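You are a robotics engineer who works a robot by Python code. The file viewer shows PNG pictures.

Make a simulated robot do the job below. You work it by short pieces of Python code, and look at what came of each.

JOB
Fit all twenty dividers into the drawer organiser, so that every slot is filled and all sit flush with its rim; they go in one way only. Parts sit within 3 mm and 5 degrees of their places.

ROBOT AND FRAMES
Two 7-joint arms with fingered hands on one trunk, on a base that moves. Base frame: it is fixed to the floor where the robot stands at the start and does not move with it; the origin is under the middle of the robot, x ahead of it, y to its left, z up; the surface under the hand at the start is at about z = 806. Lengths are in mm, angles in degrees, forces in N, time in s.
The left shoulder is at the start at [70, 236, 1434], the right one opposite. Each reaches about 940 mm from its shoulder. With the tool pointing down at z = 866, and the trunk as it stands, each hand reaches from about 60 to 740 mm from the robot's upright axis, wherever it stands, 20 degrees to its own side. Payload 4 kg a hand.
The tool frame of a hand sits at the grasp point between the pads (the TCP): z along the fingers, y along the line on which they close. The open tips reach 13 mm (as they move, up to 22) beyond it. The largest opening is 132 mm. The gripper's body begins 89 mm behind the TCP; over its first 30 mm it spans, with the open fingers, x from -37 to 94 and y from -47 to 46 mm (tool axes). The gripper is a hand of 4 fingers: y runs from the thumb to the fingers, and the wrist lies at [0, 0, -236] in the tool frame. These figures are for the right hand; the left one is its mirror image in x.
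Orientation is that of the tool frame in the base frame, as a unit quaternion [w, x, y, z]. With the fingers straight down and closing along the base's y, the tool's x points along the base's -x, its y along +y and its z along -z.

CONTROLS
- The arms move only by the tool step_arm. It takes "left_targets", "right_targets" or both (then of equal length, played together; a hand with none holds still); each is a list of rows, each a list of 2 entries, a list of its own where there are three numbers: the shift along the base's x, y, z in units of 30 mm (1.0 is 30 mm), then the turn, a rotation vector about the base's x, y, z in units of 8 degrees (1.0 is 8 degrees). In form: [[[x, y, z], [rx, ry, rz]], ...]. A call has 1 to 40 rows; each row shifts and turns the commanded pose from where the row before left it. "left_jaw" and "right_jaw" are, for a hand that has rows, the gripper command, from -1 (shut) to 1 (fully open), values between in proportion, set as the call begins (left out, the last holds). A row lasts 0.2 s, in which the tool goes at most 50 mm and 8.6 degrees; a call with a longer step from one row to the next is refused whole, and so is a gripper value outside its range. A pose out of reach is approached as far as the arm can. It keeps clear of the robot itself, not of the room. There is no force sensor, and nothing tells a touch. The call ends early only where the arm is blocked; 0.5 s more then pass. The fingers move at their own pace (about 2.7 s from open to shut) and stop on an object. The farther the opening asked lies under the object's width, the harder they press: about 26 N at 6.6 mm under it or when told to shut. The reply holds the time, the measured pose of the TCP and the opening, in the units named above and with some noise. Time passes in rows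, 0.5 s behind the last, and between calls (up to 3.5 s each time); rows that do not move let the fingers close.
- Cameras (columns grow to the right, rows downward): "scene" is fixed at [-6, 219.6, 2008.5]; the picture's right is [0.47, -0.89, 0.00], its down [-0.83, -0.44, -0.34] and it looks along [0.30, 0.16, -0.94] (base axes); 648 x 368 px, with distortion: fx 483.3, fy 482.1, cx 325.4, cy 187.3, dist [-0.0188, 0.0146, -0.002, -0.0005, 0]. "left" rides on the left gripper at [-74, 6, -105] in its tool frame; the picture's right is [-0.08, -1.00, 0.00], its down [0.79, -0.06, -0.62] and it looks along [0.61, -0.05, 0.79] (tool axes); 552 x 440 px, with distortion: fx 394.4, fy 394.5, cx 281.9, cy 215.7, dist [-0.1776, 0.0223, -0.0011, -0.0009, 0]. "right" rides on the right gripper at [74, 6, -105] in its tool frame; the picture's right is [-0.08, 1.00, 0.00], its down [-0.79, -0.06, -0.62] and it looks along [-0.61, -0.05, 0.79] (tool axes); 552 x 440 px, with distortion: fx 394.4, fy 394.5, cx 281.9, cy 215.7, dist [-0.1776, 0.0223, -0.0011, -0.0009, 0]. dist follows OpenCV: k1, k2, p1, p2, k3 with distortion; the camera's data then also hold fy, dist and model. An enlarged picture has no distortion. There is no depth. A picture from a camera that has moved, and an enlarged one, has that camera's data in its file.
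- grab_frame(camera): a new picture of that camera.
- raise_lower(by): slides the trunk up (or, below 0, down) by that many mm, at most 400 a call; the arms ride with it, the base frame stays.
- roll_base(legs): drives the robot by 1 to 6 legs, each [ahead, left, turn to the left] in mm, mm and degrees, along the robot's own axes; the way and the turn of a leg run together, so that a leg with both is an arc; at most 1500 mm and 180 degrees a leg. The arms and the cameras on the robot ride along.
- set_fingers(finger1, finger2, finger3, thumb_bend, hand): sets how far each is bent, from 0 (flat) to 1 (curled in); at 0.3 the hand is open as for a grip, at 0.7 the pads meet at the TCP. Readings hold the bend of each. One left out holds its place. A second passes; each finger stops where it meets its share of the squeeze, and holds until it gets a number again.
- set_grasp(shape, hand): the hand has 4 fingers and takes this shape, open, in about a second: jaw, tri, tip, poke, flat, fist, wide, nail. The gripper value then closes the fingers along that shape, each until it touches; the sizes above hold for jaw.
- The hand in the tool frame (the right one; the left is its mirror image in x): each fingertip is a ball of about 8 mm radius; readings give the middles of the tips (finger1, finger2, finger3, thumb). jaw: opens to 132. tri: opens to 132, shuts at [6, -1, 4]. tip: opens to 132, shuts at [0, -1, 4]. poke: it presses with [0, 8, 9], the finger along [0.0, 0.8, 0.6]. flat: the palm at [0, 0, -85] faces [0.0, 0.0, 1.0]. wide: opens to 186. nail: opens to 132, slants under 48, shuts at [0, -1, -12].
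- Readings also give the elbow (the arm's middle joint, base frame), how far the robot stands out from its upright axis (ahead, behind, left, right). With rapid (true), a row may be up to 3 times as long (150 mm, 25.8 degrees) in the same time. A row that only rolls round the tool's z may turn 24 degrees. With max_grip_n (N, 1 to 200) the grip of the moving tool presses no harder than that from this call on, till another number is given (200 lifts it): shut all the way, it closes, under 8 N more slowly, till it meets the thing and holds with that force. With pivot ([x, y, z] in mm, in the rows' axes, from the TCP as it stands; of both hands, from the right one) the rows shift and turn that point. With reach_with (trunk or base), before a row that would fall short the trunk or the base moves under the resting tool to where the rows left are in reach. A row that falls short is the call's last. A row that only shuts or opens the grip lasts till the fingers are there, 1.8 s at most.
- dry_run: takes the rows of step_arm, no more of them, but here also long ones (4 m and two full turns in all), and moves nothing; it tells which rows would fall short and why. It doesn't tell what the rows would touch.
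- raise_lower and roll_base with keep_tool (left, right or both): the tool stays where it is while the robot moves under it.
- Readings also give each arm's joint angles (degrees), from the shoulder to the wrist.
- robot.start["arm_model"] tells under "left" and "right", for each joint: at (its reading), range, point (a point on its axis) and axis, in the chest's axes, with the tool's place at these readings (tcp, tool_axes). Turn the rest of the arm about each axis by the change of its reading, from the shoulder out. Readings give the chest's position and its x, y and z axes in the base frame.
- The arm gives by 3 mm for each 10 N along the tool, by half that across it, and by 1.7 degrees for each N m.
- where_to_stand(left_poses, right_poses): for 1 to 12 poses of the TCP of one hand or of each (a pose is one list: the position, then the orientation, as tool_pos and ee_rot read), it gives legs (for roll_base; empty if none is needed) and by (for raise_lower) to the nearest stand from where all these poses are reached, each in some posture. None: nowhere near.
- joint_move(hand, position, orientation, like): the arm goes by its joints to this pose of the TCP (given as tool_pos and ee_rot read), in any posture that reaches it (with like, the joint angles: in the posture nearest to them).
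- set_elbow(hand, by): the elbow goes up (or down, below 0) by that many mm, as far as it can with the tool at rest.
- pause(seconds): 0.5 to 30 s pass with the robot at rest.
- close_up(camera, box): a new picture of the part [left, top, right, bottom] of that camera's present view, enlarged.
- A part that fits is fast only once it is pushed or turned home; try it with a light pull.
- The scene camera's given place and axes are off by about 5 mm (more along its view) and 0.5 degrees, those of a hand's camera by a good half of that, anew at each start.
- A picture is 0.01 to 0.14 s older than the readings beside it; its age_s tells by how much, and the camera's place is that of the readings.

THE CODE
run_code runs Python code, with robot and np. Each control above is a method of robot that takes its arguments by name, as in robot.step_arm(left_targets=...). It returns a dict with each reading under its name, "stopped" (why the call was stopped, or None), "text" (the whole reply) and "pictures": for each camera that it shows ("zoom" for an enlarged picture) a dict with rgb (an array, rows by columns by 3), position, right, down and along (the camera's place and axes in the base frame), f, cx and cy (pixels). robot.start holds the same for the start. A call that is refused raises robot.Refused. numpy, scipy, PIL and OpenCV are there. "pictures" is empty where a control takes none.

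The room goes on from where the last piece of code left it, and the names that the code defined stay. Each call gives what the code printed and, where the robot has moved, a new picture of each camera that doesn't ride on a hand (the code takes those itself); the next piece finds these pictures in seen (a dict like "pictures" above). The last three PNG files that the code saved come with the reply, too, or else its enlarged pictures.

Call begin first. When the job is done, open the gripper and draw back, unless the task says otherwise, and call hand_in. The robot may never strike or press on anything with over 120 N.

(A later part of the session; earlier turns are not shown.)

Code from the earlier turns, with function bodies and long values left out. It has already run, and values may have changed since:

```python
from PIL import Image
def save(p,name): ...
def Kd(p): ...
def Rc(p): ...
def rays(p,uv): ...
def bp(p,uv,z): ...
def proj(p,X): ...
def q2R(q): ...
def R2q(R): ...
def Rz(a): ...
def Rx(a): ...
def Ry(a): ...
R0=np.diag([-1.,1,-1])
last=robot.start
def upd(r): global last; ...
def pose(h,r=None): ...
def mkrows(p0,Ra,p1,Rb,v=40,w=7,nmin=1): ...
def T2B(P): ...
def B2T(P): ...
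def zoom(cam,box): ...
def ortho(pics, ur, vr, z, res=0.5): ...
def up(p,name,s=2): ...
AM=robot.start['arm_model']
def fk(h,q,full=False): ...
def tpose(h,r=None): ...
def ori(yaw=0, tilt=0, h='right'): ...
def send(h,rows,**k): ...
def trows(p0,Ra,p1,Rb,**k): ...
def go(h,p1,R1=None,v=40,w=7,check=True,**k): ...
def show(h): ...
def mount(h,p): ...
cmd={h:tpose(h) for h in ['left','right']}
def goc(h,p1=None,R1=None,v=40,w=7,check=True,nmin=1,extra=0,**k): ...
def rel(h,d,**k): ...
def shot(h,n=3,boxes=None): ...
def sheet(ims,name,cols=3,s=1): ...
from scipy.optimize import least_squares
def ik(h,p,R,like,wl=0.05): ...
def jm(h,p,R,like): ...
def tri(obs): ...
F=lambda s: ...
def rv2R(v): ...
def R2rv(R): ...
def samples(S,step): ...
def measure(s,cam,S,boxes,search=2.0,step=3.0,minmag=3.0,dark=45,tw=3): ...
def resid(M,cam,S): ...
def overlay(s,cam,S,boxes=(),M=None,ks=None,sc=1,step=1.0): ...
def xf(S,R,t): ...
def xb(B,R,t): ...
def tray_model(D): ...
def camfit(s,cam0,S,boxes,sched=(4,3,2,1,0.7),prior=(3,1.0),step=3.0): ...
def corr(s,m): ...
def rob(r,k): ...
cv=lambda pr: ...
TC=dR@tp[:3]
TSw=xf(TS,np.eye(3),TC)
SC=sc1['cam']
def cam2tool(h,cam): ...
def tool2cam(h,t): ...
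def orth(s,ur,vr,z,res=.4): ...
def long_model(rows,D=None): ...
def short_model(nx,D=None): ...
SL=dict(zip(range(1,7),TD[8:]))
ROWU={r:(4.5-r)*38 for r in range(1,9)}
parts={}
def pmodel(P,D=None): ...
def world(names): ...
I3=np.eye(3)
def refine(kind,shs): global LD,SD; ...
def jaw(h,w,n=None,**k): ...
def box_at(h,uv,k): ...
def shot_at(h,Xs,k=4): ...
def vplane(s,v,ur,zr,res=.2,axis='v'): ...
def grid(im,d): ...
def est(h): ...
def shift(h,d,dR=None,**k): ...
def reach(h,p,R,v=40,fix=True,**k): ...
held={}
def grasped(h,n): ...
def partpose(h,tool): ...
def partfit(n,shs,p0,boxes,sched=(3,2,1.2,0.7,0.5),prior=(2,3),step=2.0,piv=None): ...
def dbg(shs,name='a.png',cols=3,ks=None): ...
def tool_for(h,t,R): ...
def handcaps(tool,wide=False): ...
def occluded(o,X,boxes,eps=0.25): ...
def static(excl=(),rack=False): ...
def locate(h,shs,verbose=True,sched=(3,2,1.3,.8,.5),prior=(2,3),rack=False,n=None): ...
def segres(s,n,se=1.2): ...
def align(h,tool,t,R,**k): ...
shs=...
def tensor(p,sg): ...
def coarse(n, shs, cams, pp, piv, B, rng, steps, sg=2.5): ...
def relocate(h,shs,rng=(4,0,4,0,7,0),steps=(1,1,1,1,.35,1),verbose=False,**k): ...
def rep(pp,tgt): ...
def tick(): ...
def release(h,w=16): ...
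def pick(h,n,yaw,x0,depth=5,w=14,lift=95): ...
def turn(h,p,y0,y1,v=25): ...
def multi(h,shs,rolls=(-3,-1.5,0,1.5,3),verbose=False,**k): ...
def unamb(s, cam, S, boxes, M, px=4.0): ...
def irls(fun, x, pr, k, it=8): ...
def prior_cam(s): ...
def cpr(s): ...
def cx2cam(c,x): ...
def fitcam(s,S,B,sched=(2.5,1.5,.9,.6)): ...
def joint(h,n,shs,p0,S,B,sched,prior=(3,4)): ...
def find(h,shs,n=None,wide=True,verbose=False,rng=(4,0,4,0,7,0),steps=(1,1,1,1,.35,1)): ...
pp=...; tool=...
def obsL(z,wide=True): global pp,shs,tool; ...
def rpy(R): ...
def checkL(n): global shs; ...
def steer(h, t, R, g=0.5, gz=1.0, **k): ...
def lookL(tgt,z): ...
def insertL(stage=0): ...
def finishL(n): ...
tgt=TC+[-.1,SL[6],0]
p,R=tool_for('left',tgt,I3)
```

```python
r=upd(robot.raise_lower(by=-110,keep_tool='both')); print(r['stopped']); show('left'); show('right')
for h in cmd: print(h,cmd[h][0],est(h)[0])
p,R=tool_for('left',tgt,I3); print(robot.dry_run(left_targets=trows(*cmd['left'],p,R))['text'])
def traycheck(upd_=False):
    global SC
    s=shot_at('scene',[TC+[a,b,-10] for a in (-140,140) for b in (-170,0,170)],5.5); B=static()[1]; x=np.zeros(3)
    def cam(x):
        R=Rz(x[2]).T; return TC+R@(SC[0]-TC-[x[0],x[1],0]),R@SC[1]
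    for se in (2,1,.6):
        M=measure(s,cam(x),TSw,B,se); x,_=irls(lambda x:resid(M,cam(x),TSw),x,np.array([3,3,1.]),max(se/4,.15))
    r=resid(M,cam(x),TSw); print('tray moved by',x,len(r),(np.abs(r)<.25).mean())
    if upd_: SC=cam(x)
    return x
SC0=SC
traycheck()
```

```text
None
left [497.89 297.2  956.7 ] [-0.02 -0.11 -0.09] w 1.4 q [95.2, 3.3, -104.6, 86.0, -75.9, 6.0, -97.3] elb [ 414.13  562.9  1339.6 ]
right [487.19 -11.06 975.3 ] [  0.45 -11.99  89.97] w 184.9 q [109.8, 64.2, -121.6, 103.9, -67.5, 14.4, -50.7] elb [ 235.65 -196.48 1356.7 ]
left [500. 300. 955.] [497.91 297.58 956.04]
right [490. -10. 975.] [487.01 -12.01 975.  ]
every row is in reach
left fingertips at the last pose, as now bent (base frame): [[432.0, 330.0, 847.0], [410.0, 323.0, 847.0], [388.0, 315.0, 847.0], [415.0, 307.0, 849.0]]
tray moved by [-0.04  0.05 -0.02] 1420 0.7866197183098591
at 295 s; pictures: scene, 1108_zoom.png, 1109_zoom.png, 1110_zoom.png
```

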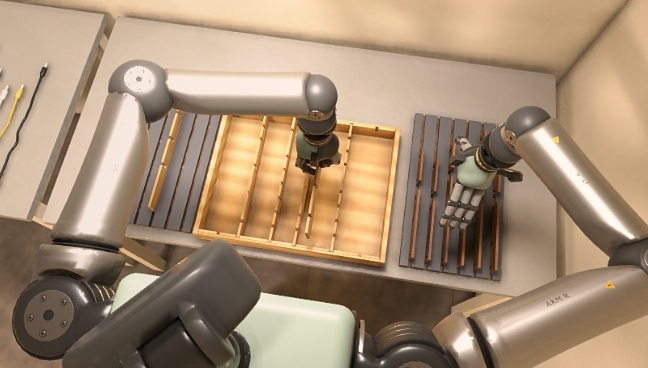

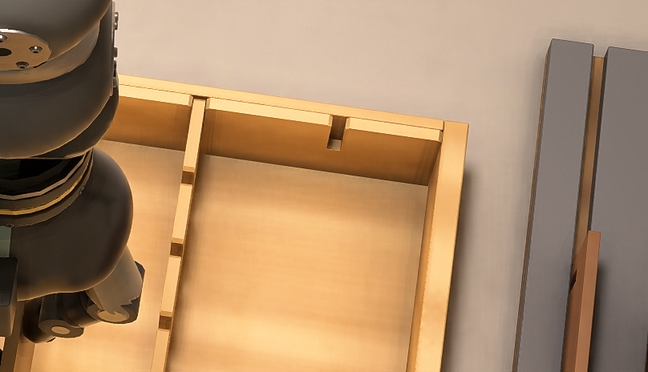

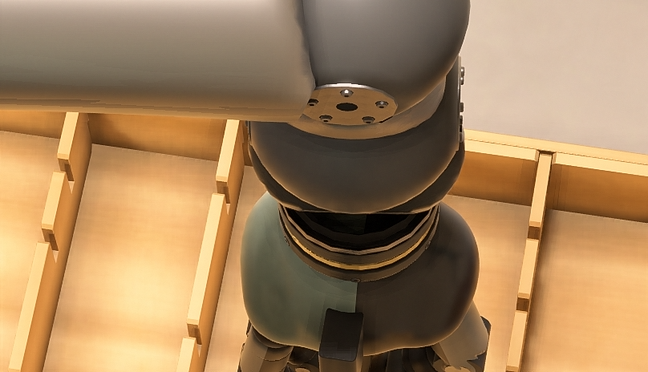

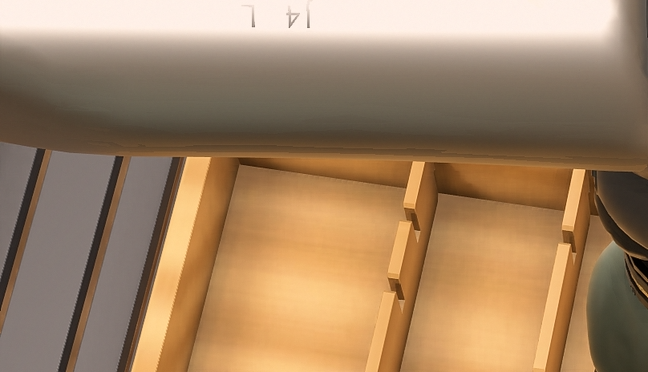

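```python
reach('left',*tool_for('left',tgt+[0,0,64],I3),v=25,fix=False); show('left')
obsL(64); dbg(shs)
insertL(); finishL('L6'); dbg(shs,'b.png',cols=2)
```

```text
left [491.79 172.04 914.  ] [ 0.11 -0.02  0.03] w 1.4 q [93.1, -20.9, -114.5, 60.3, -68.7, 14.8, -96.7] elb [ 379.3  424.2 1320.1]
ctr [ 1.1   2.36 64.26] rpy [-4.29  0.67  0.25] nearbot [ 0.55 -2.11 16.81] fartab [ 0.81  1.29 37.93] q [0.91 0.98 0.88 0.93 0.57 0.72]
DRY: left hand would fall short: row 2 (row 2: joint 2, 5 at its end (1 is at the shoulder); short by 4.0 mm and 2.0 degrees; no clear posture reaches the last pose from here; it does with the base 100.0 mm ahead and 0.0 to the left; it does with the tool turned by [-14.0, -5.0, 0.0] degrees about the base axes; with reach_with the robot looks for a place from which the rows are in reach)
left fingertips at the last pose, as now bent (base frame): [[433.0, 331.0, 900.0], [411.0, 324.0, 900.0], [389.0, 317.0, 900.0], [416.0, 307.0, 901.0]]
Traceback (most recent call last):
  File "code50", line 4, in insertL
    align('left',tool,tgt+[0,0,54],I3,w=3); obsL(54)
    ~~~~~^^^^^^^^^^^^^^^^^^^^^^^^^^^^^^^^^
  File "code32", line 5, in align
    return shift(h,p-tool[0],Rt@tool[1].T,**k)
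  File "code25", line 7, in shift
    return goc(h,cmd[h][0]+np.array(d,float),cmd[h][1] if dR is None else dR@cmd[h][1],**k)
  File "code11", line 11, in goc
    if not t.startswith('every row'): print('DRY:',t); raise RuntimeError('out of reach')
                                                       ^^^^^^^^^^^^^^^^^^^^^^^^^^^^^^^^^^
RuntimeError: out of reach
at 297 s; pictures: scene, a.png
```

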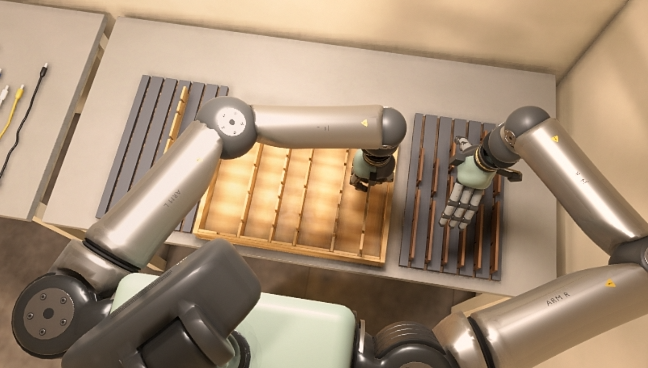

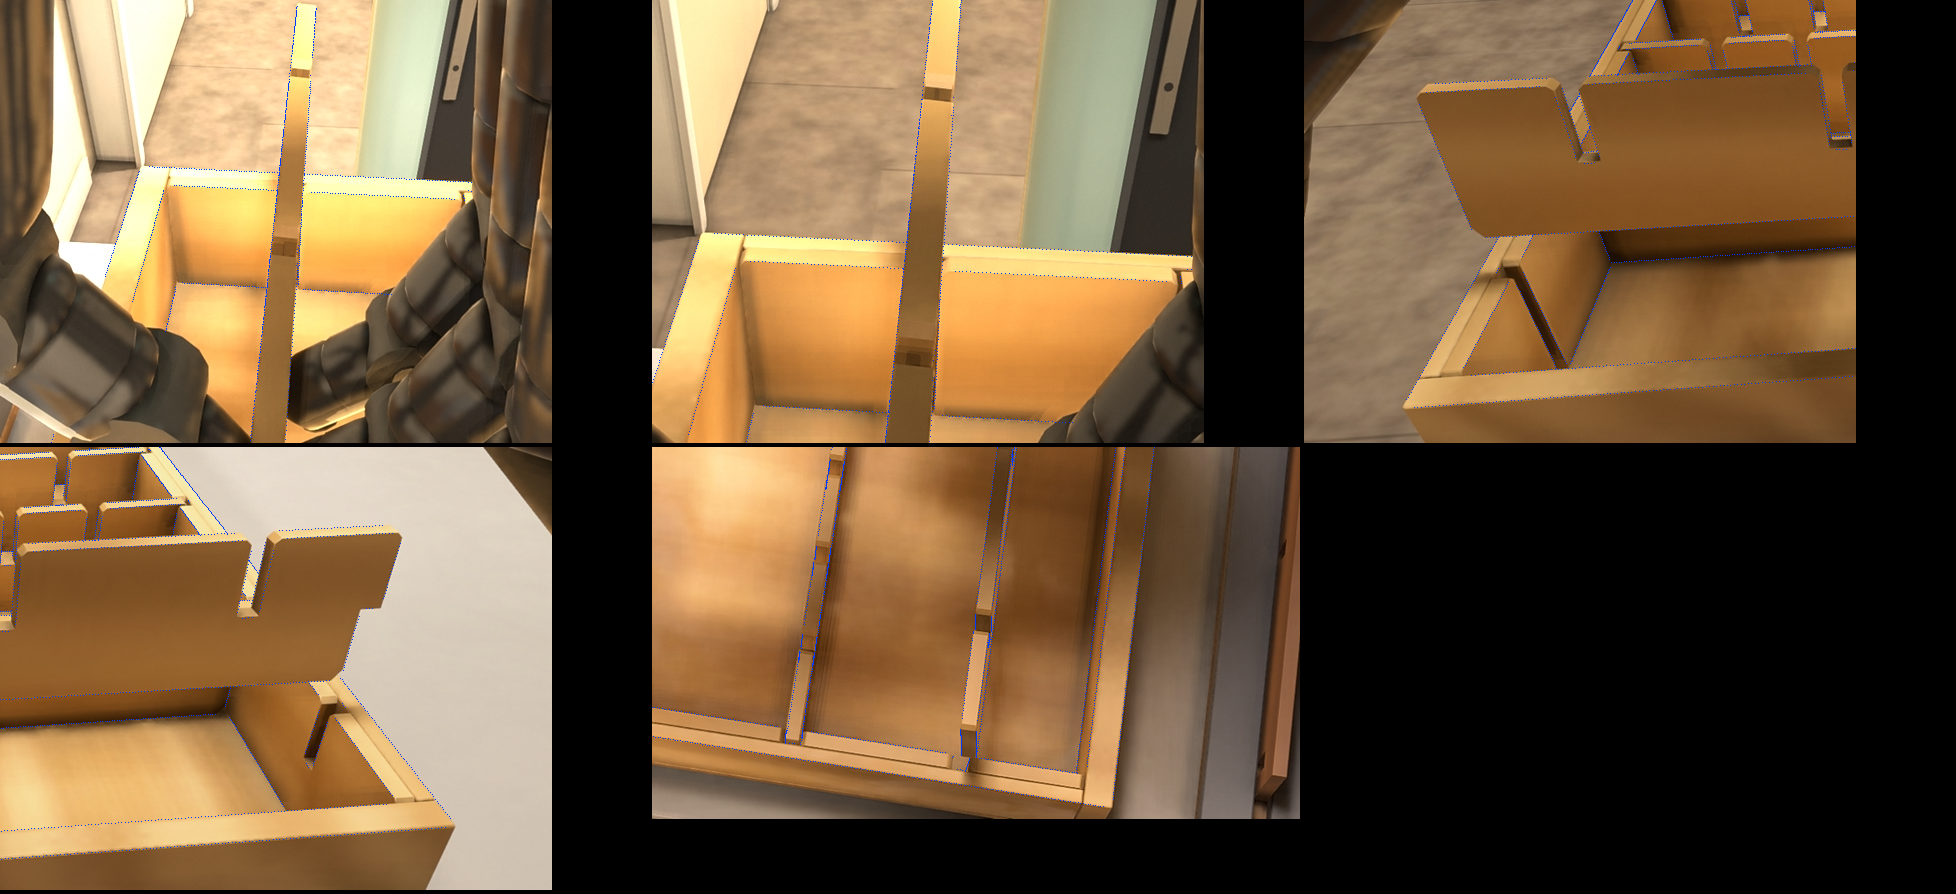

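```python
shift('left',[0,25,35])
r=upd(robot.roll_base(legs=[[0,0,-12]],keep_tool='both')); print(r['stopped'],r['robot x, y, heading']); show('left'); show('right')
for h in cmd: print(h,cmd[h][0],est(h)[0],rpy(est(h)[1]@cmd[h][1].T))
p,R=tool_for('left',tgt,I3); print(robot.dry_run(left_targets=trows(*est('left'),p,R))['text'])
```

```text
None [-111.5, 326.0, 6.4]
left [492.09 195.75 947.9 ] [ 0.15  0.21 -0.33] w 1.4 q [97.1, 2.0, -109.6, 83.6, -71.6, 9.1, -86.4] elb [ 447.76  465.93 1347.7 ]
right [488.04 -12.61 973.8 ] [  0.65 -12.02  89.62] w 184.9 q [104.3, 44.0, -117.9, 93.4, -64.4, 18.8, -51.6] elb [ 227.95 -177.48 1366.8 ]
left [493.59 196.7  948.43] [492.41 195.72 948.25] [ 0.06  0.2  -0.23]
right [490. -10. 975.] [487.38 -13.81 972.95] [ 0.02  0.58 -0.19]
every row is in reach
left fingertips at the last pose, as now bent (base frame): [[431.0, 330.0, 846.0], [409.0, 323.0, 846.0], [387.0, 316.0, 846.0], [414.0, 305.0, 847.0]]
at 300 s; pictures: scene
```

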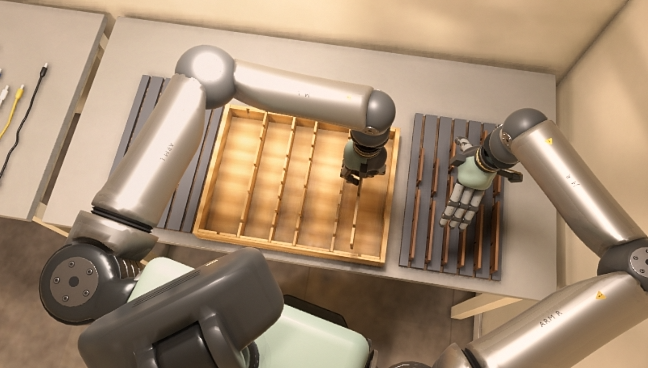

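```python
reach('left',*tool_for('left',tgt+[0,0,62],I3),v=25,w=3,fix=False); show('left')
obsL(62)
insertL(); finishL('L6'); dbg(shs,'b.png',cols=2)
```

```text
left [490.75 169.85 912.2 ] [ 4.09 -0.53 -0.33] w 1.1 q [96.1, -8.2, -116.2, 73.1, -69.7, 13.0, -86.5] elb [ 427.56  410.58 1334.8 ]
ctr [ 0.25 -0.65 62.69] rpy [-0.15  0.16  0.04] nearbot [ 0.12 -0.92 13.58] fartab [ 0.18 -0.58 37.81] q [0.92 0.98 0.89 0.92 0.56 0.79]
ctr [-0.91 -0.47 53.86] rpy [ 0.03 -0.28  0.01] nearbot [-0.67 -0.47  3.41] fartab [-0.8  -0.42 30.31] q [0.92 0.96 0.91 0.95 0.55 0.78]
ctr [-0.2   0.25 43.18] rpy [0.23 0.38 0.03] nearbot [-0.53  0.36 -5.27] fartab [-0.37  0.44 17.63] q [0.93 0.98 0.91 0.96 0.55 0.75]
ctr [-0.46  0.   29.27] rpy [0.03 0.07 0.07] nearbot [ -0.52  -0.18 -20.13] fartab [-0.49  0.22  4.66] q [0.93 0.96 0.87 0.93 0.57 0.79]
ctr [-0.25 -0.36 16.9 ] rpy [ 0.09  0.34 -0.01] nearbot [ -0.55  -0.24 -31.67] fartab [-0.4  -0.36 -8.53] q [0.93 0.98 0.85 0.89 0.57 0.79]
ctr [-0.5   0.19  2.67] rpy [-0.18 -0.04  0.05] nearbot [ -0.47  -0.1  -47.04] fartab [ -0.48   0.25 -21.62] q [0.83 0.98 0.89 0.87 0.62 0.72]
ctr [-0.03 -0.05  0.48] rpy [-0.29 -0.07 -0.01] nearbot [  0.03  -0.27 -49.33] fartab [  0.   -0.2 -23.7] q [0.85 0.97 0.9  0.86 0.62 0.71]
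ctr [-0.14 -0.05  0.09] rpy [-0.21  0.01 -0.01] nearbot [ -0.14  -0.2  -49.48] fartab [ -0.14  -0.17 -24.34] q [0.9  0.86 0.62 0.54]
at 313 s; pictures: scene, b.png
```

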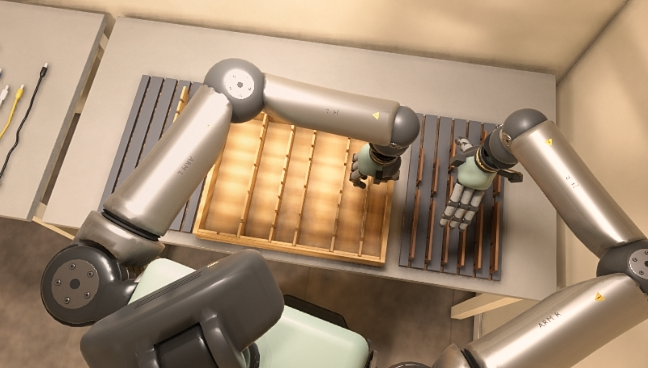

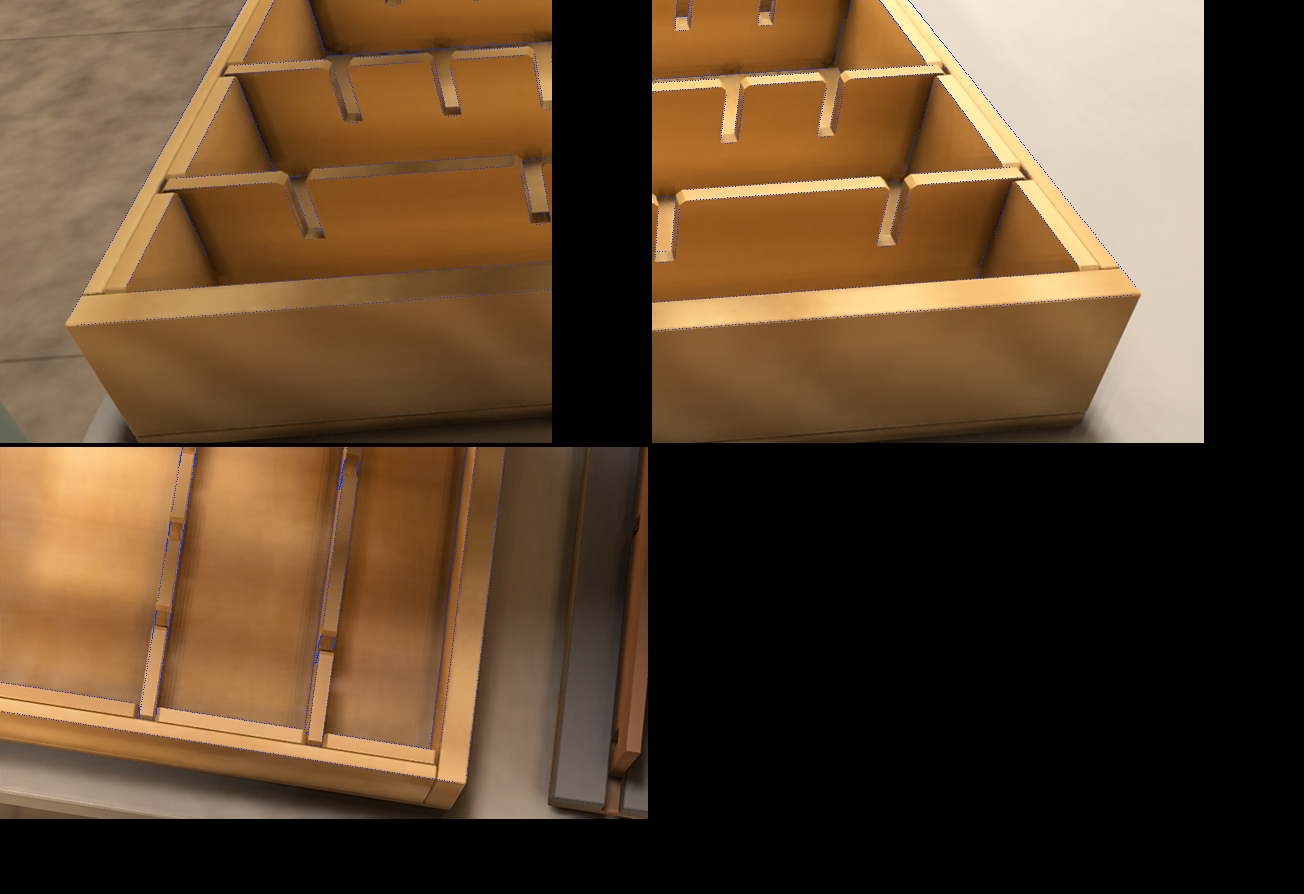

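```python
goc('left',[500,400,950],ori(0,0,'left'))
r=upd(robot.roll_base(legs=[[0,0,12]],keep_tool='both')); print(r['stopped'],r['robot x, y, heading']); show('left'); show('right')
for h in cmd: cmd[h]=est(h)
goc('left',[535,703,920],ori(0,0,'left')); show('left')
pick('left','L1',0,7)
goc('right',[490,250,960],ori(90,-20)); show('right')
tgt=TC+[-.1,SL[1],0]
goc('left',[500,540,950],v=25)
reach('left',*tool_for('left',tgt+[0,0,64],I3),v=25,fix=False); show('left')
obsL(64); dbg(shs)
insertL(); finishL('L1'); dbg(shs,'b.png',cols=2)
```

```text
None [-111.2, 323.4, 18.4]
left [498.76 396.82 949.9 ] [-0.04  0.47 -0.33] w 17.8 q [102.2, 16.5, -115.2, 99.3, -66.8, 8.4, -98.4] elb [ 403.85  644.19 1369.7 ]
right [486.31 -14.67 974.5 ] [  0.37 -12.06  89.81] w 184.9 q [107.9, 64.9, -118.9, 103.8, -68.6, 13.9, -51.2] elb [ 231.45 -199.61 1351.6 ]
left [537.82 704.19 917.2 ] [-0.09  0.13  0.03] w 17.8 q [103.0, 50.6, -125.9, 92.1, -63.7, 7.3, -139.2] elb [ 305.39  826.04 1354.6 ]
grasp err [ 1.07 -0.99 -4.97] width 1.5 [[-23.7, 8.5, 4.9], [-0.3, 7.4, 3.9], [22.6, 7.0, 4.9], [-0.4, -9.5, 3.3]]
lifted width 1.7
right [489.42 253.02 961.1 ] [ -0.17 -20.02  89.9 ] w 184.9 q [96.0, 39.2, -108.9, 109.6, -55.1, 5.9, -19.6] elb [ 351.53  -92.63 1335.4 ]
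left [499.08 515.69 912.8 ] [ 0.06 -0.36 -0.33] w 1.7 q [98.7, 33.7, -118.3, 104.6, -65.3, 0.6, -110.9] elb [ 368.83  743.93 1346.3 ]
ctr [ 0.39 -1.1  62.84] rpy [-5.12  0.19 -0.46] nearbot [ 0.2  -4.14 14.01] fartab [ 0.29 -4.66 37.96] q [0.79 0.8  0.94 0.74 0.84 0.94]
ctr [ 1.13  0.61 54.25] rpy [ 0.15 -0.08  0.33] nearbot [ 1.2  -0.26  4.41] fartab [ 1.16  1.66 30.09] q [0.71 0.84 0.94 0.91 0.84 0.93]
ctr [ 0.65 -0.23 54.34] rpy [ 0.14 -0.11  0.28] nearbot [ 0.75 -0.95  4.4 ] fartab [ 0.69  0.68 30.27] q [0.79 0.81 0.94 0.9  0.85 0.94]
ctr [ 0.67 -0.52 53.12] rpy [ 0.15 -0.04 -0.27] nearbot [0.7  0.43 3.4 ] fartab [ 0.68 -1.27 28.84] q [0.74 0.82 0.94 0.91 0.84 0.88]
ctr [-0.3  -0.06 54.24] rpy [-0.37 -0.09  0.25] nearbot [-0.22 -1.13  4.36] fartab [-0.26  0.52 30.12] q [0.83 0.79 0.94 0.9  0.84 0.9 ]
ctr [ 0.85 -0.06 54.07] rpy [-0.01  0.08 -0.07] nearbot [0.78 0.14 4.7 ] fartab [ 0.81 -0.28 29.44] q [0.74 0.82 0.94 0.89 0.84 0.92]
ctr [ 0.    0.59 44.31] rpy [0.1  0.08 0.1 ] nearbot [-0.07  0.38 -5.04] fartab [-0.03  0.91 19.66] q [0.73 0.83 0.93 0.96 0.86 0.9 ]
ctr [-0.14 -0.99 29.21] rpy [ 0.13  0.07 -0.18] nearbot [ -0.2   -0.34 -20.17] fartab [-0.17 -1.47  4.59] q [0.73 0.94 0.94 0.96 0.86 0.94]
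ctr [-0.15  0.17 28.16] rpy [ 0.02  0.04 -0.03] nearbot [ -0.19   0.29 -21.32] fartab [-0.17  0.09  3.64] q [0.7  0.85 0.93 0.95 0.86 0.93]
ctr [ 0.41 -0.18 17.41] rpy [ 0.01 -0.34  0.06] nearbot [  0.71  -0.36 -33.2 ] fartab [ 0.55  0.02 -5.98] q [0.72 0.82 0.9  0.93 0.86 0.92]
ctr [-0.39 -0.15  2.5 ] rpy [-0.03  0.02 -0.07] nearbot [ -0.41   0.02 -47.05] fartab [ -0.4   -0.37 -21.95] q [0.68 0.79 0.9  0.94 0.85 0.96]
ctr [-0.29 -0.4   0.31] rpy [-0.02 -0.01 -0.04] nearbot [ -0.28  -0.29 -49.33] fartab [ -0.28  -0.54 -24.05] q [0.74 0.77 0.9  0.94 0.85 0.97]
ctr [-0.51 -0.07  0.21] rpy [ 0.02 -0.03  0.03] nearbot [ -0.48  -0.14 -49.49] fartab [ -0.49   0.04 -24.09] q [0.9  0.91 0.84 0.97]
at 347 s; pictures: scene, a.png, b.png
```

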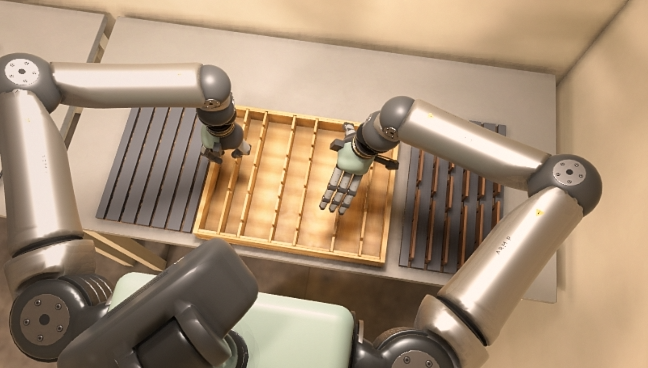

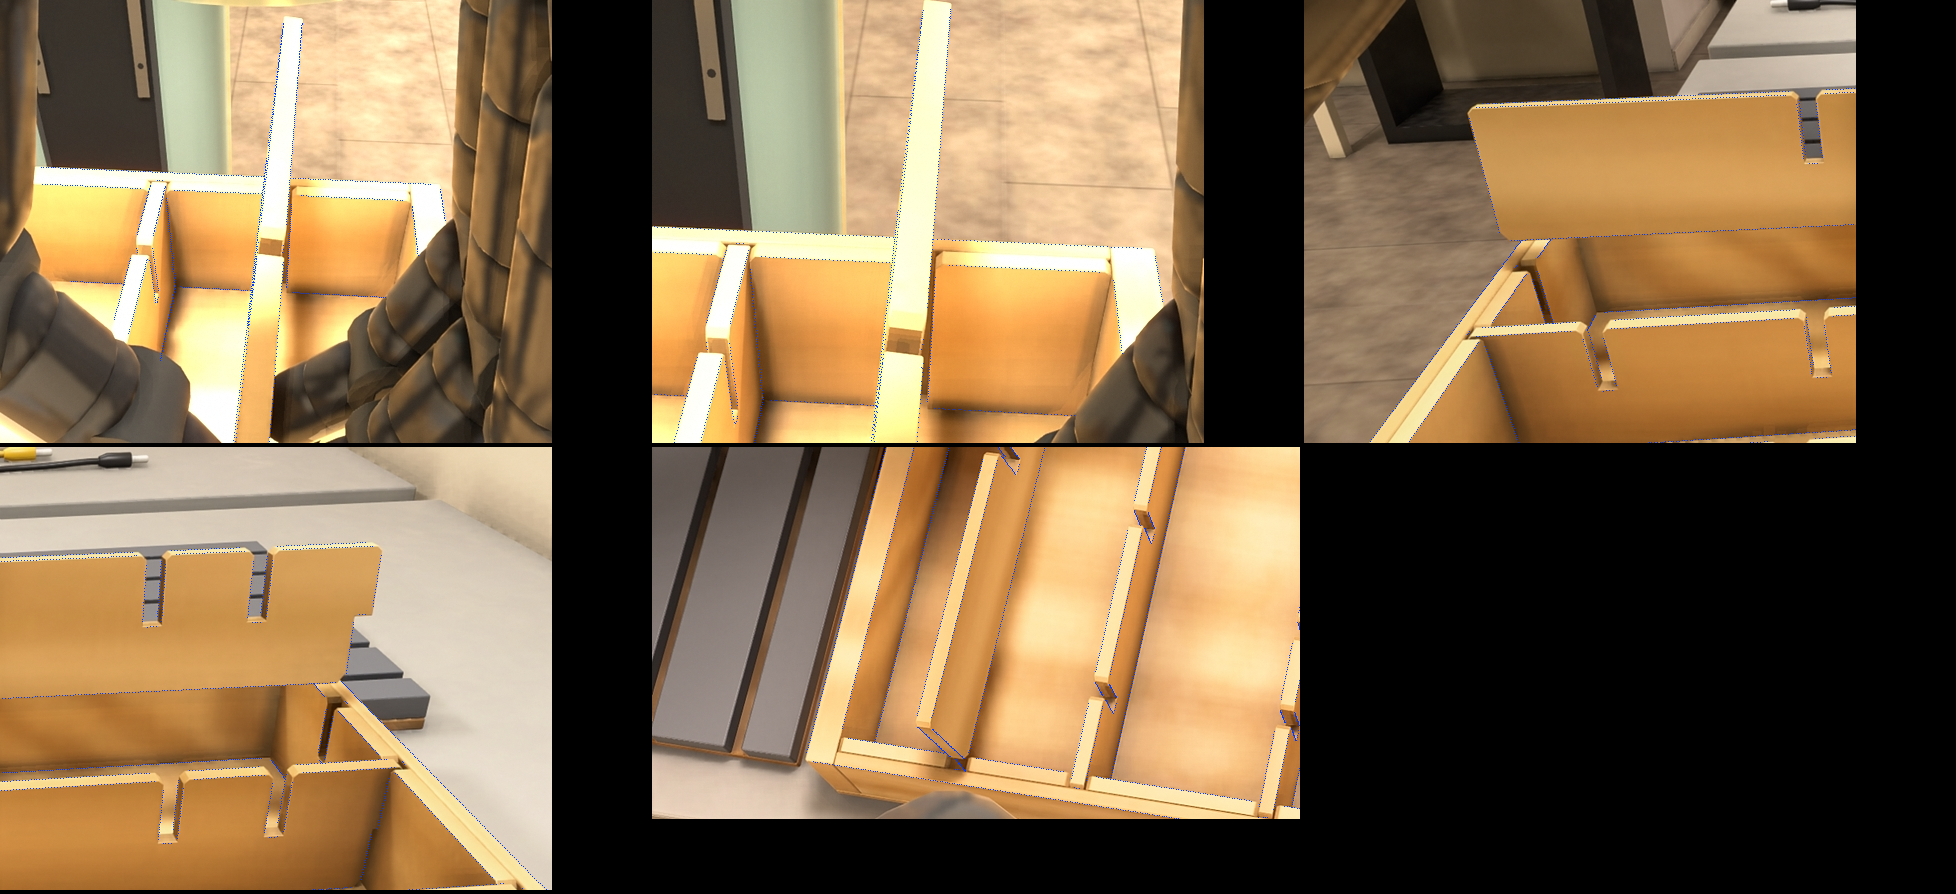

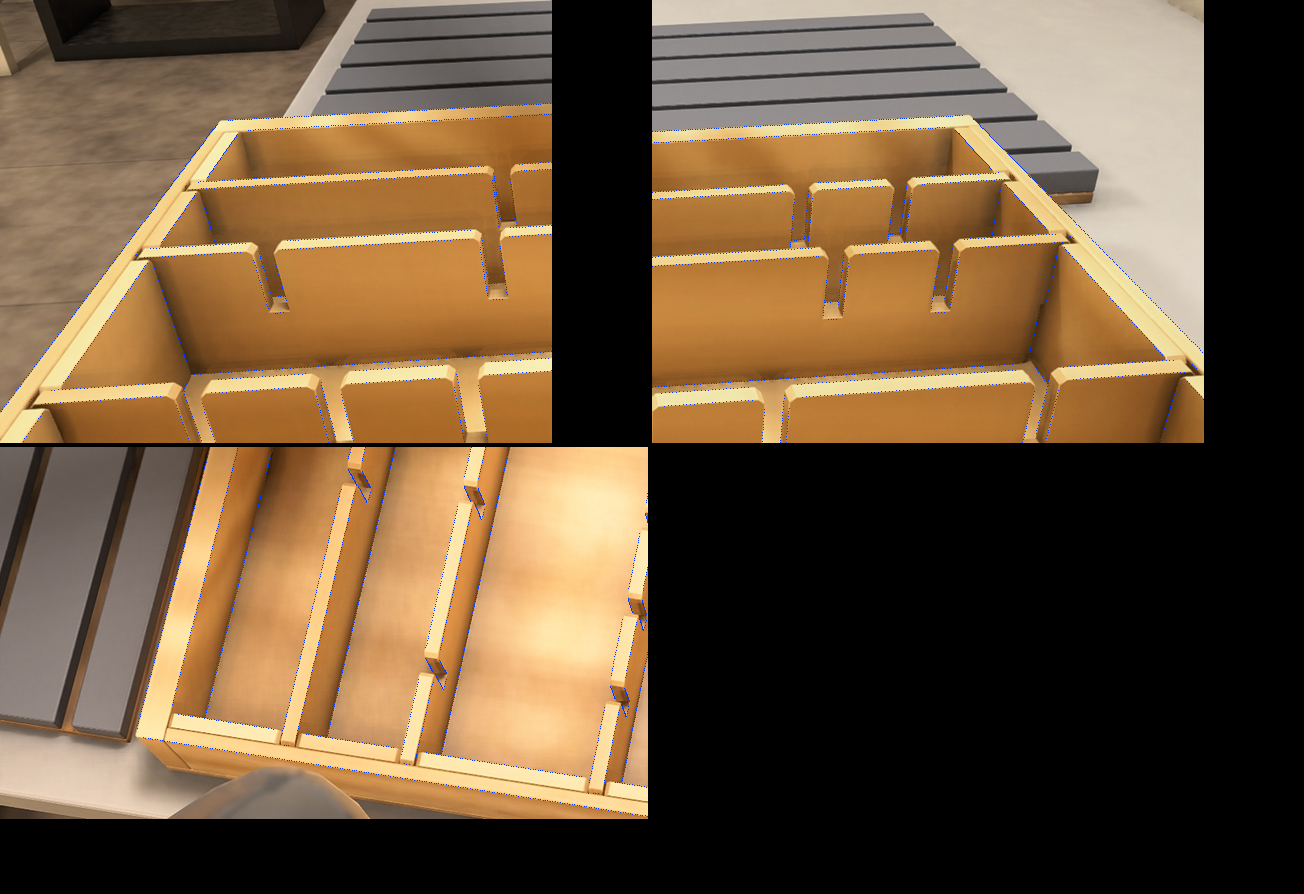

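```python
plan={'1a':1,'2a':3,'4a':6,'6a':8,'3a':1,'5a':2,'3b':1,'5b':3,'3c':2,'1b':5,'6b':7,'4b':4,'2b':6,'5c':8}
for n,r in plan.items():
    P=parts[n]; P['row']=r
    for k in P['slots']: assert r in parts['L%d'%k]['rows']
cover=sorted((k,P['row']) for P in parts.values() if P['kind']=='S' for k in P['slots'])
assert cover==sorted((P['slot'],r) for P in parts.values() if P['kind']=='L' for r in P['rows']); print('every notch is used once',len(cover))
def iks(h,p,R,hd,cz,cu=4,cv_=343,like=None):
    C=Rz(hd); pc=C.T@(np.array(p,float)-[cu,cv_,cz]); Rr=C.T@R; rg=np.array(AM[h]['range'],float); mid=rg.mean(1); hw=(rg[:,1]-rg[:,0])/2
    def f(q):
        a,B=fk(h,q); return np.r_[a-pc,R2rv(B@Rr.T)*4,((q-mid)/hw)**6*1.0]
    best=None
    for j7 in (-90,0,90):
        s=least_squares(f,np.array([95,30,-115,85,-60,5,j7],float),bounds=(rg[:,0],rg[:,1]),max_nfev=40)
        if best is None or s.cost<best.cost: best=s
        if s.cost<.5: break
    q=best.x; return np.linalg.norm(best.fun[:6]),np.minimum(q-rg[:,0],rg[:,1]-q),q
for hd,cz in [(0,1324),(6,1324),(6,1284)]:
    print(hd,cz)
    for nm,p,R in [('5a',[666,-117,851],ori(0)),('6a',[580,-157,851],ori(0)),('6b',[421,-157,851],ori(180)),('6b up',[421,-157,950],ori(180)),('1b up',[421,43,950],ori(0)),('12r1',[624,493,870],ori(90)),('12r1up',[624,493,940],ori(90)),('123r6',[434,454,870],ori(90)),('234r8',[358,400,920],ori(90)),('56r8',[358,204,940],ori(90))]:
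        e,m,q=iks('right',p,R,hd,cz); print('  ',nm,round(e,1),m.min().round(0),m.argmin()+1,q.round(0))
```

```text
every notch is used once 33
0 1324
   5a 0.0 6.0 3 [  79.   21. -141.   19.  -53.   45.   19.]
   6a 0.0 19.0 5 [  82.   48. -111.   55.  -65.   10.   10.]
   6b 0.0 12.0 7 [  85.   75. -115.   96.  -61.   -4. -160.]
   6b up 0.0 9.0 5 [ 108.   80. -122.  103.  -75.   -0. -157.]
   1b up 0.0 14.0 5 [ 105.   58. -122.  122.  -70.   -3.   61.]
   12r1 36.7 0.0 2 [  86.  -23. -130.   36.  -54.   26.  -19.]
   12r1up 29.4 0.0 2 [  94.  -23. -130.   40.  -57.   32.  -17.]
   123r6 0.0 13.0 2 [  87.  -10. -113.   80.  -67.    1.    1.]
   234r8 0.0 20.0 2 [  98.   -3. -115.  108.  -64.    0.   20.]
   56r8 0.0 13.0 4 [ 102.   31. -119.  131.  -66.   -7.    6.]
6 1324
   5a 0.0 19.0 5 [  79.   36. -116.   28.  -65.   23.    5.]
   6a 0.0 20.0 5 [  81.   59. -109.   62.  -64.    8.   11.]
   6b 0.0 10.0 7 [  75.   85. -104.   99.  -62.   -6. -162.]
   6b up 0.0 6.0 5 [  32.   92.  -45.  106.  -78.   -2. -159.]
   1b up 0.0 11.0 5 [ 107.   68. -123.  126.  -73.   -5.   61.]
   12r1 12.4 0.0 2 [  88.  -23. -147.   36.  -45.   40.   -6.]
   12r1up 5.0 0.0 2 [  97.  -23. -145.   40.  -48.   45.   -5.]
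   123r6 0.0 19.0 5 [  89.   -4. -115.   87.  -65.    0.    7.]
   234r8 0.0 21.0 5 [  99.    2. -116.  113.  -63.   -2.   24.]
   56r8 0.0 8.0 4 [ 101.   38. -120.  136.  -67.  -10.    9.]
6 1284
   5a 0.0 16.0 5 [  86.   40. -118.   37.  -68.   21.    8.]
   6a 0.0 17.0 5 [  89.   61. -114.   67.  -67.    9.   13.]
   6b 0.0 11.0 7 [  76.   88.  -98.  102.  -69.   -5. -161.]
   6b up 0.1 8.0 5 [   5.   99.  -18.  109.  -76.    4. -156.]
   1b up 0.0 9.0 5 [ 118.   68. -128.  129.  -75.    1.   63.]
   12r1 7.7 0.0 2 [  93.  -23. -146.   39.  -47.   43.   -6.]
   12r1up 2.3 0.0 2 [ 102.  -23. -145.   43.  -49.   49.   -5.]
   123r6 0.0 17.0 5 [  93.   -3. -113.   91.  -67.    3.    9.]
   234r8 0.0 22.0 5 [ 105.    3. -115.  116.  -62.    4.   27.]
   56r8 0.0 5.0 4 [ 109.   39. -120.  139.  -67.   -3.   12.]
at 347 s; pictures: none, as the robot has not moved
```

```python
def multi_refine(shs,names,sched=(1.5,1,.6,.5),extraB=[],pri=(.5,.5,.4,.7,.15,.15),verbose=True):
    oth=[n for n in parts if parts[n].get('placed') and n not in names]
    S0=np.concatenate([TSw,world(oth)[0]]) if oth else TSw; B=static()[1]+extraB
    Sall=static()[0]
    for s in shs: fitcam(s,Sall,B)
    c0=[prior_cam(s) for s in shs]; Ls=[pmodel(parts[n])[0] for n in names]; nn=len(names)
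    def unp(x):
        ps=[(parts[n]['t']+parts[n]['R']@x[6*i:6*i+3],parts[n]['R']@rv2R(x[6*i+3:6*i+6])) for i,n in enumerate(names)]
        return ps,[cx2cam(c,x[6*(nn+i):6*(nn+i+1)]) for i,c in enumerate(c0)],np.concatenate([S0]+[xf(L,p[1],p[0]) for L,p in zip(Ls,ps)])
    x=np.concatenate([np.zeros(6*nn)]+[s['cx'] for s in shs]); pr=np.concatenate([pri]*nn+[cpr(s) for s in shs])
    for it,se in enumerate(sched):
        ps,cams,S=unp(x); Ms=[measure(s,c,S,B,se,step=3,dark=30) for s,c in zip(shs,cams)]
        if it>=len(sched)-2: Ms=[unamb(s,c,S,B,M) for s,c,M in zip(shs,cams,Ms)]
        def f(x):
            ps,cams,S=unp(x); return np.concatenate([resid(M,c,S) for c,M in zip(cams,Ms)])
        x,sd=irls(f,x,pr,max(se/3,.15),it=6)
    ps,cams,S=unp(x)
    for i,(n,p) in enumerate(zip(names,ps)):
        parts[n]['t'],parts[n]['R']=p
        if verbose: print(n,p[0]-nominal(n)[0],rpy(nominal(n)[1].T@p[1]),'sd',sd[6*i:6*i+3])
    for s,c,M in zip(shs,cams,Ms):
        s['cam']=c
        if verbose: print(s['h'],len(M),(np.abs(resid(M,c,S))<.2).mean().round(2))
    locate.dbg=(S,B)
def nominal(n):
    P=parts[n]
    return (TC+[0,SL[P['slot']],0],I3) if P['kind']=='L' else (TC+[ROWU[P['row']],P['vc'],0],Rz(90))
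upd(robot.set_grasp(shape='wide',hand='left'))
goc('left',[490,720,1000],ori(90,0,'left')); show('left')
goc('right',[420,340,1050],ori(0,15),extra=2); sv=[shot('right')]
goc('right',[490,150,1020],ori(90,0),extra=2); sv.append(shot('right'))
goc('right',[490,-20,1000],ori(0,0)); show('right')
goc('left',[490,540,1020],ori(90,0,'left'),extra=2); sv.append(shot('left'))
goc('left',[490,720,1000],ori(90,0,'left'))
sv.append(shot_at('scene',[TC+[a,b,-10] for a in (-120,0,120) for b in (-110,110)],5))
LN=['L%d'%k for k in range(1,7)]
multi_refine(sv,LN)
Image.fromarray(orth(sv[-1],[290,690],[90,600],TC[2],.4)).save('a.png')
```

```text
left [ 490.53  722.65 1000.1 ] [ 0.16 -0.03 90.  ] w 184.4 q [110.5, 61.8, -118.0, 104.5, -78.3, 6.8, -48.9] elb [ 247.97  866.   1369.9 ]
right [489.03 -18.84 999.5 ] [0.06 0.34 0.14] w 184.9 q [117.6, 56.6, -128.2, 107.2, -71.9, 10.0, 46.9] elb [ 261.09 -171.   1396.2 ]
L1 [-0.49  0.    0.18] [0.04 0.03 0.08] sd [0.04 0.02 0.03]
L2 [-0.48  0.05  0.15] [ 0.05  0.03 -0.06] sd [0.03 0.02 0.03]
L3 [-0.26  0.21  0.2 ] [-0.01  0.02 -0.02] sd [0.03 0.02 0.03]
L4 [-0.47  0.27  0.21] [-0.18  0.01 -0.01] sd [0.03 0.02 0.03]
L5 [-0.47  0.08  0.14] [-0.1   0.02 -0.06] sd [0.03 0.02 0.03]
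L6 [-0.21 -0.12  0.22] [-0.04 -0.01 -0.04] sd [0.04 0.02 0.03]
right 3274 0.85
right 3312 0.84
left 3166 0.81
scene 5125 0.83
at 366 s; pictures: scene, a.png
```

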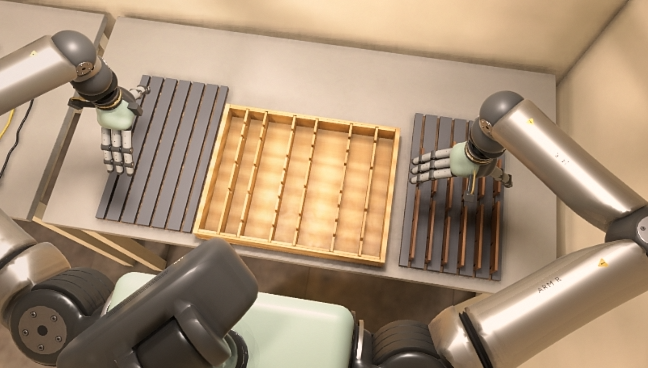

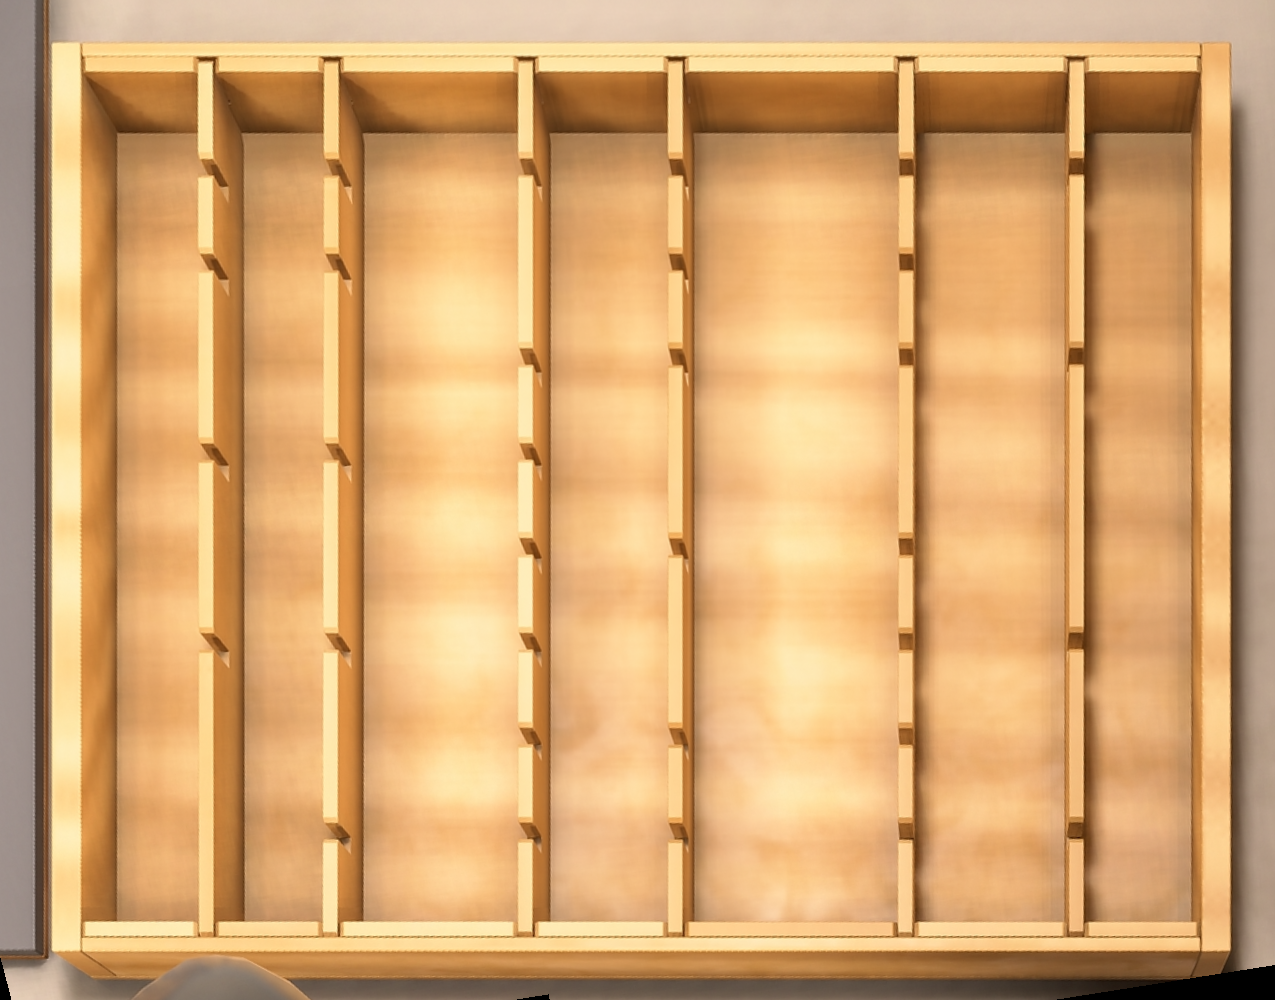

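```python
parts['1a']['row'],parts['2a']['row']=3,1
def oriS(yaw,roll=4): return Rz(yaw)@Rx(roll)@R0
def pickS(n,yaw=0,x0=0,depth=4,w=14,lift=85,roll=4,side=0):
    h='right'; P=parts[n]; gp=P['t']+P['R']@[x0,0,0]+Rz(yaw)@[0,-side,0]; R=oriS(yaw,roll)
    if abs(last[h+'_grip_width']-w)>1.5: jaw(h,w)
    reach(h,gp+[0,0,26],R)
    a=[est(h)[0]]; shift(h,[0,0,-6]); a.append(est(h)[0]+[0,0,6]); a=np.mean(a,0)
    d=gp+[0,0,-depth]-(a-[0,0,6]); assert np.abs(d[:2]).max()<3,d
    shift(h,d,v=10,extra=1); e=est(h)[0]-gp
    jaw(h,0,n=5); grasped(h,n); held[h]['t'][1]=0.3
    print('grasp err',e,'width',last[h+'_grip_width'],last[h+'_fingertips'])
    shift(h,[0,0,24],v=8); shift(h,[0,0,lift-24],v=25)
    print('lifted width',last[h+'_grip_width'])
def target(n):
    P=parts[n]; u=[];v=[]
    for k,x in zip(P['slots'],P['nx']):
        L=parts['L%d'%k]; c=L['t']+L['R']@[ROWU[P['row']],0,-20]; u.append(c[0]); v.append(c[1]-x)
    return np.array([np.mean(u),np.mean(v),TC[2]+.2])
def watch(n,d=200,z=960,tilt=-15,yaw=None):
    t=target(n); y=yaw or (135 if parts[n]['row']<=4 else 45)
    dirv=Rz(y)@[-1,0,0]; p=np.r_[(t-dirv*d)[:2],z]
    goc('left',p,ori(y,tilt,'left'),extra=2); show('left')
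def lookS(n,z):
    Lh=parts[n]['nx'][0]+12
    sR=shot_at('right',[tgt+[0,-25,z-15],tgt+[0,55,z/2-10]],[2,2])
    pts=[tgt+[0,0,z-32]] if Lh<60 else [tgt+[0,Lh/2,z-32],tgt+[0,-Lh/2,z-32]]
    sL=shot_at('left',pts+[tgt+[0,0,-20]],[3]*len(pts)+[1.5])
    return [sR,sL]
RS=Rz(90)
def repS(n):
    t,R=pp; nx=parts[n]['nx']; a=rpy(RS.T@R)
    b=np.array([t+R@[x,0,-49.6]-tgt-[0,x,0] for x in (nx[0],nx[-1])]); m=np.array([t+R@[x,0,-24.6]-tgt-[0,x,0] for x in (nx[0],nx[-1])])
    print('ctr',t-tgt,'rpy',a,'bot',b.ravel(),'mid u',m[:,0],'q',np.round([q[1::2] for q in locate.q],2).ravel())
    return a,b,m
def obsS(z,wide=True):
    global shs,pp,tool
    n=held['right']['n']; shs=lookS(n,z); pp,tool=find('right',shs,wide=wide,rng=(4,0,4,0,7,0),steps=(1,1,1,1,.7,1)); return repS(n)
upd(robot.set_grasp(shape='jaw',hand='right')); jaw('right',14); print(last['right_fingertips'])
goc('right',[580,43,920],oriS(0)); show('right')
pickS('1a')
n='1a'; tgt=target(n); print(tgt-TC)
goc('right',np.r_[tgt[:2],940],oriS(90),v=25)
watch(n)
reach('right',*tool_for('right',tgt+[0,0,62],RS),v=25,fix=False); show('right')
obsS(62); print(R2rv(held['right']['R']@Ry(180)),held['right']['t'],locate.sd[:6]); dbg(shs,cols=2)
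```

```text
[[22.1, 15.5, 5.4], [0.1, 14.8, 4.4], [-23.5, 15.5, 5.0], [-0.3, -16.5, 3.3]]
right [580.37  44.48 919.9 ] [3.85 0.07 0.16] w 14.7 q [99.9, 40.0, -123.2, 83.9, -61.4, 13.0, 44.3] elb [ 349.04  -99.5  1348.1 ]
grasp err [ 0.04 -0.08 -3.71] width 2.4 [[22.5, 7.5, 4.6], [-0.9, 8.3, 4.6], [-22.6, 8.2, 4.7], [0.1, -9.7, 2.8]]
lifted width 2.4
[  56.66 -140.1     0.2 ]
left [405.45 347.22 962.2 ] [ -0.12  14.85 134.78] w 184.4 q [99.3, 19.8, -110.1, 125.7, -63.4, -15.5, 57.5] elb [ 399.44  663.57 1362.8 ]
right [549.06 203.26 914.  ] [ 3.98 -0.24 90.09] w 2.4 q [101.3, 19.1, -125.8, 87.1, -59.7, 15.6, -22.4] elb [ 398.94   11.64 1365.2 ]
ctr [ 1.29 -0.67 62.59] rpy [-1.1  -0.14 -0.15] bot [ 2.34 -0.55 13.08  2.16 -0.55 12.92] mid u [1.85 1.68] q [0.85 0.64 0.9  0.77]
[ 5.06 -0.06  0.11] [-0.02 -0.35 -4.05] [0.1  0.12 0.09 0.11 0.12 0.06]
at 388 s; pictures: scene, a.png
```

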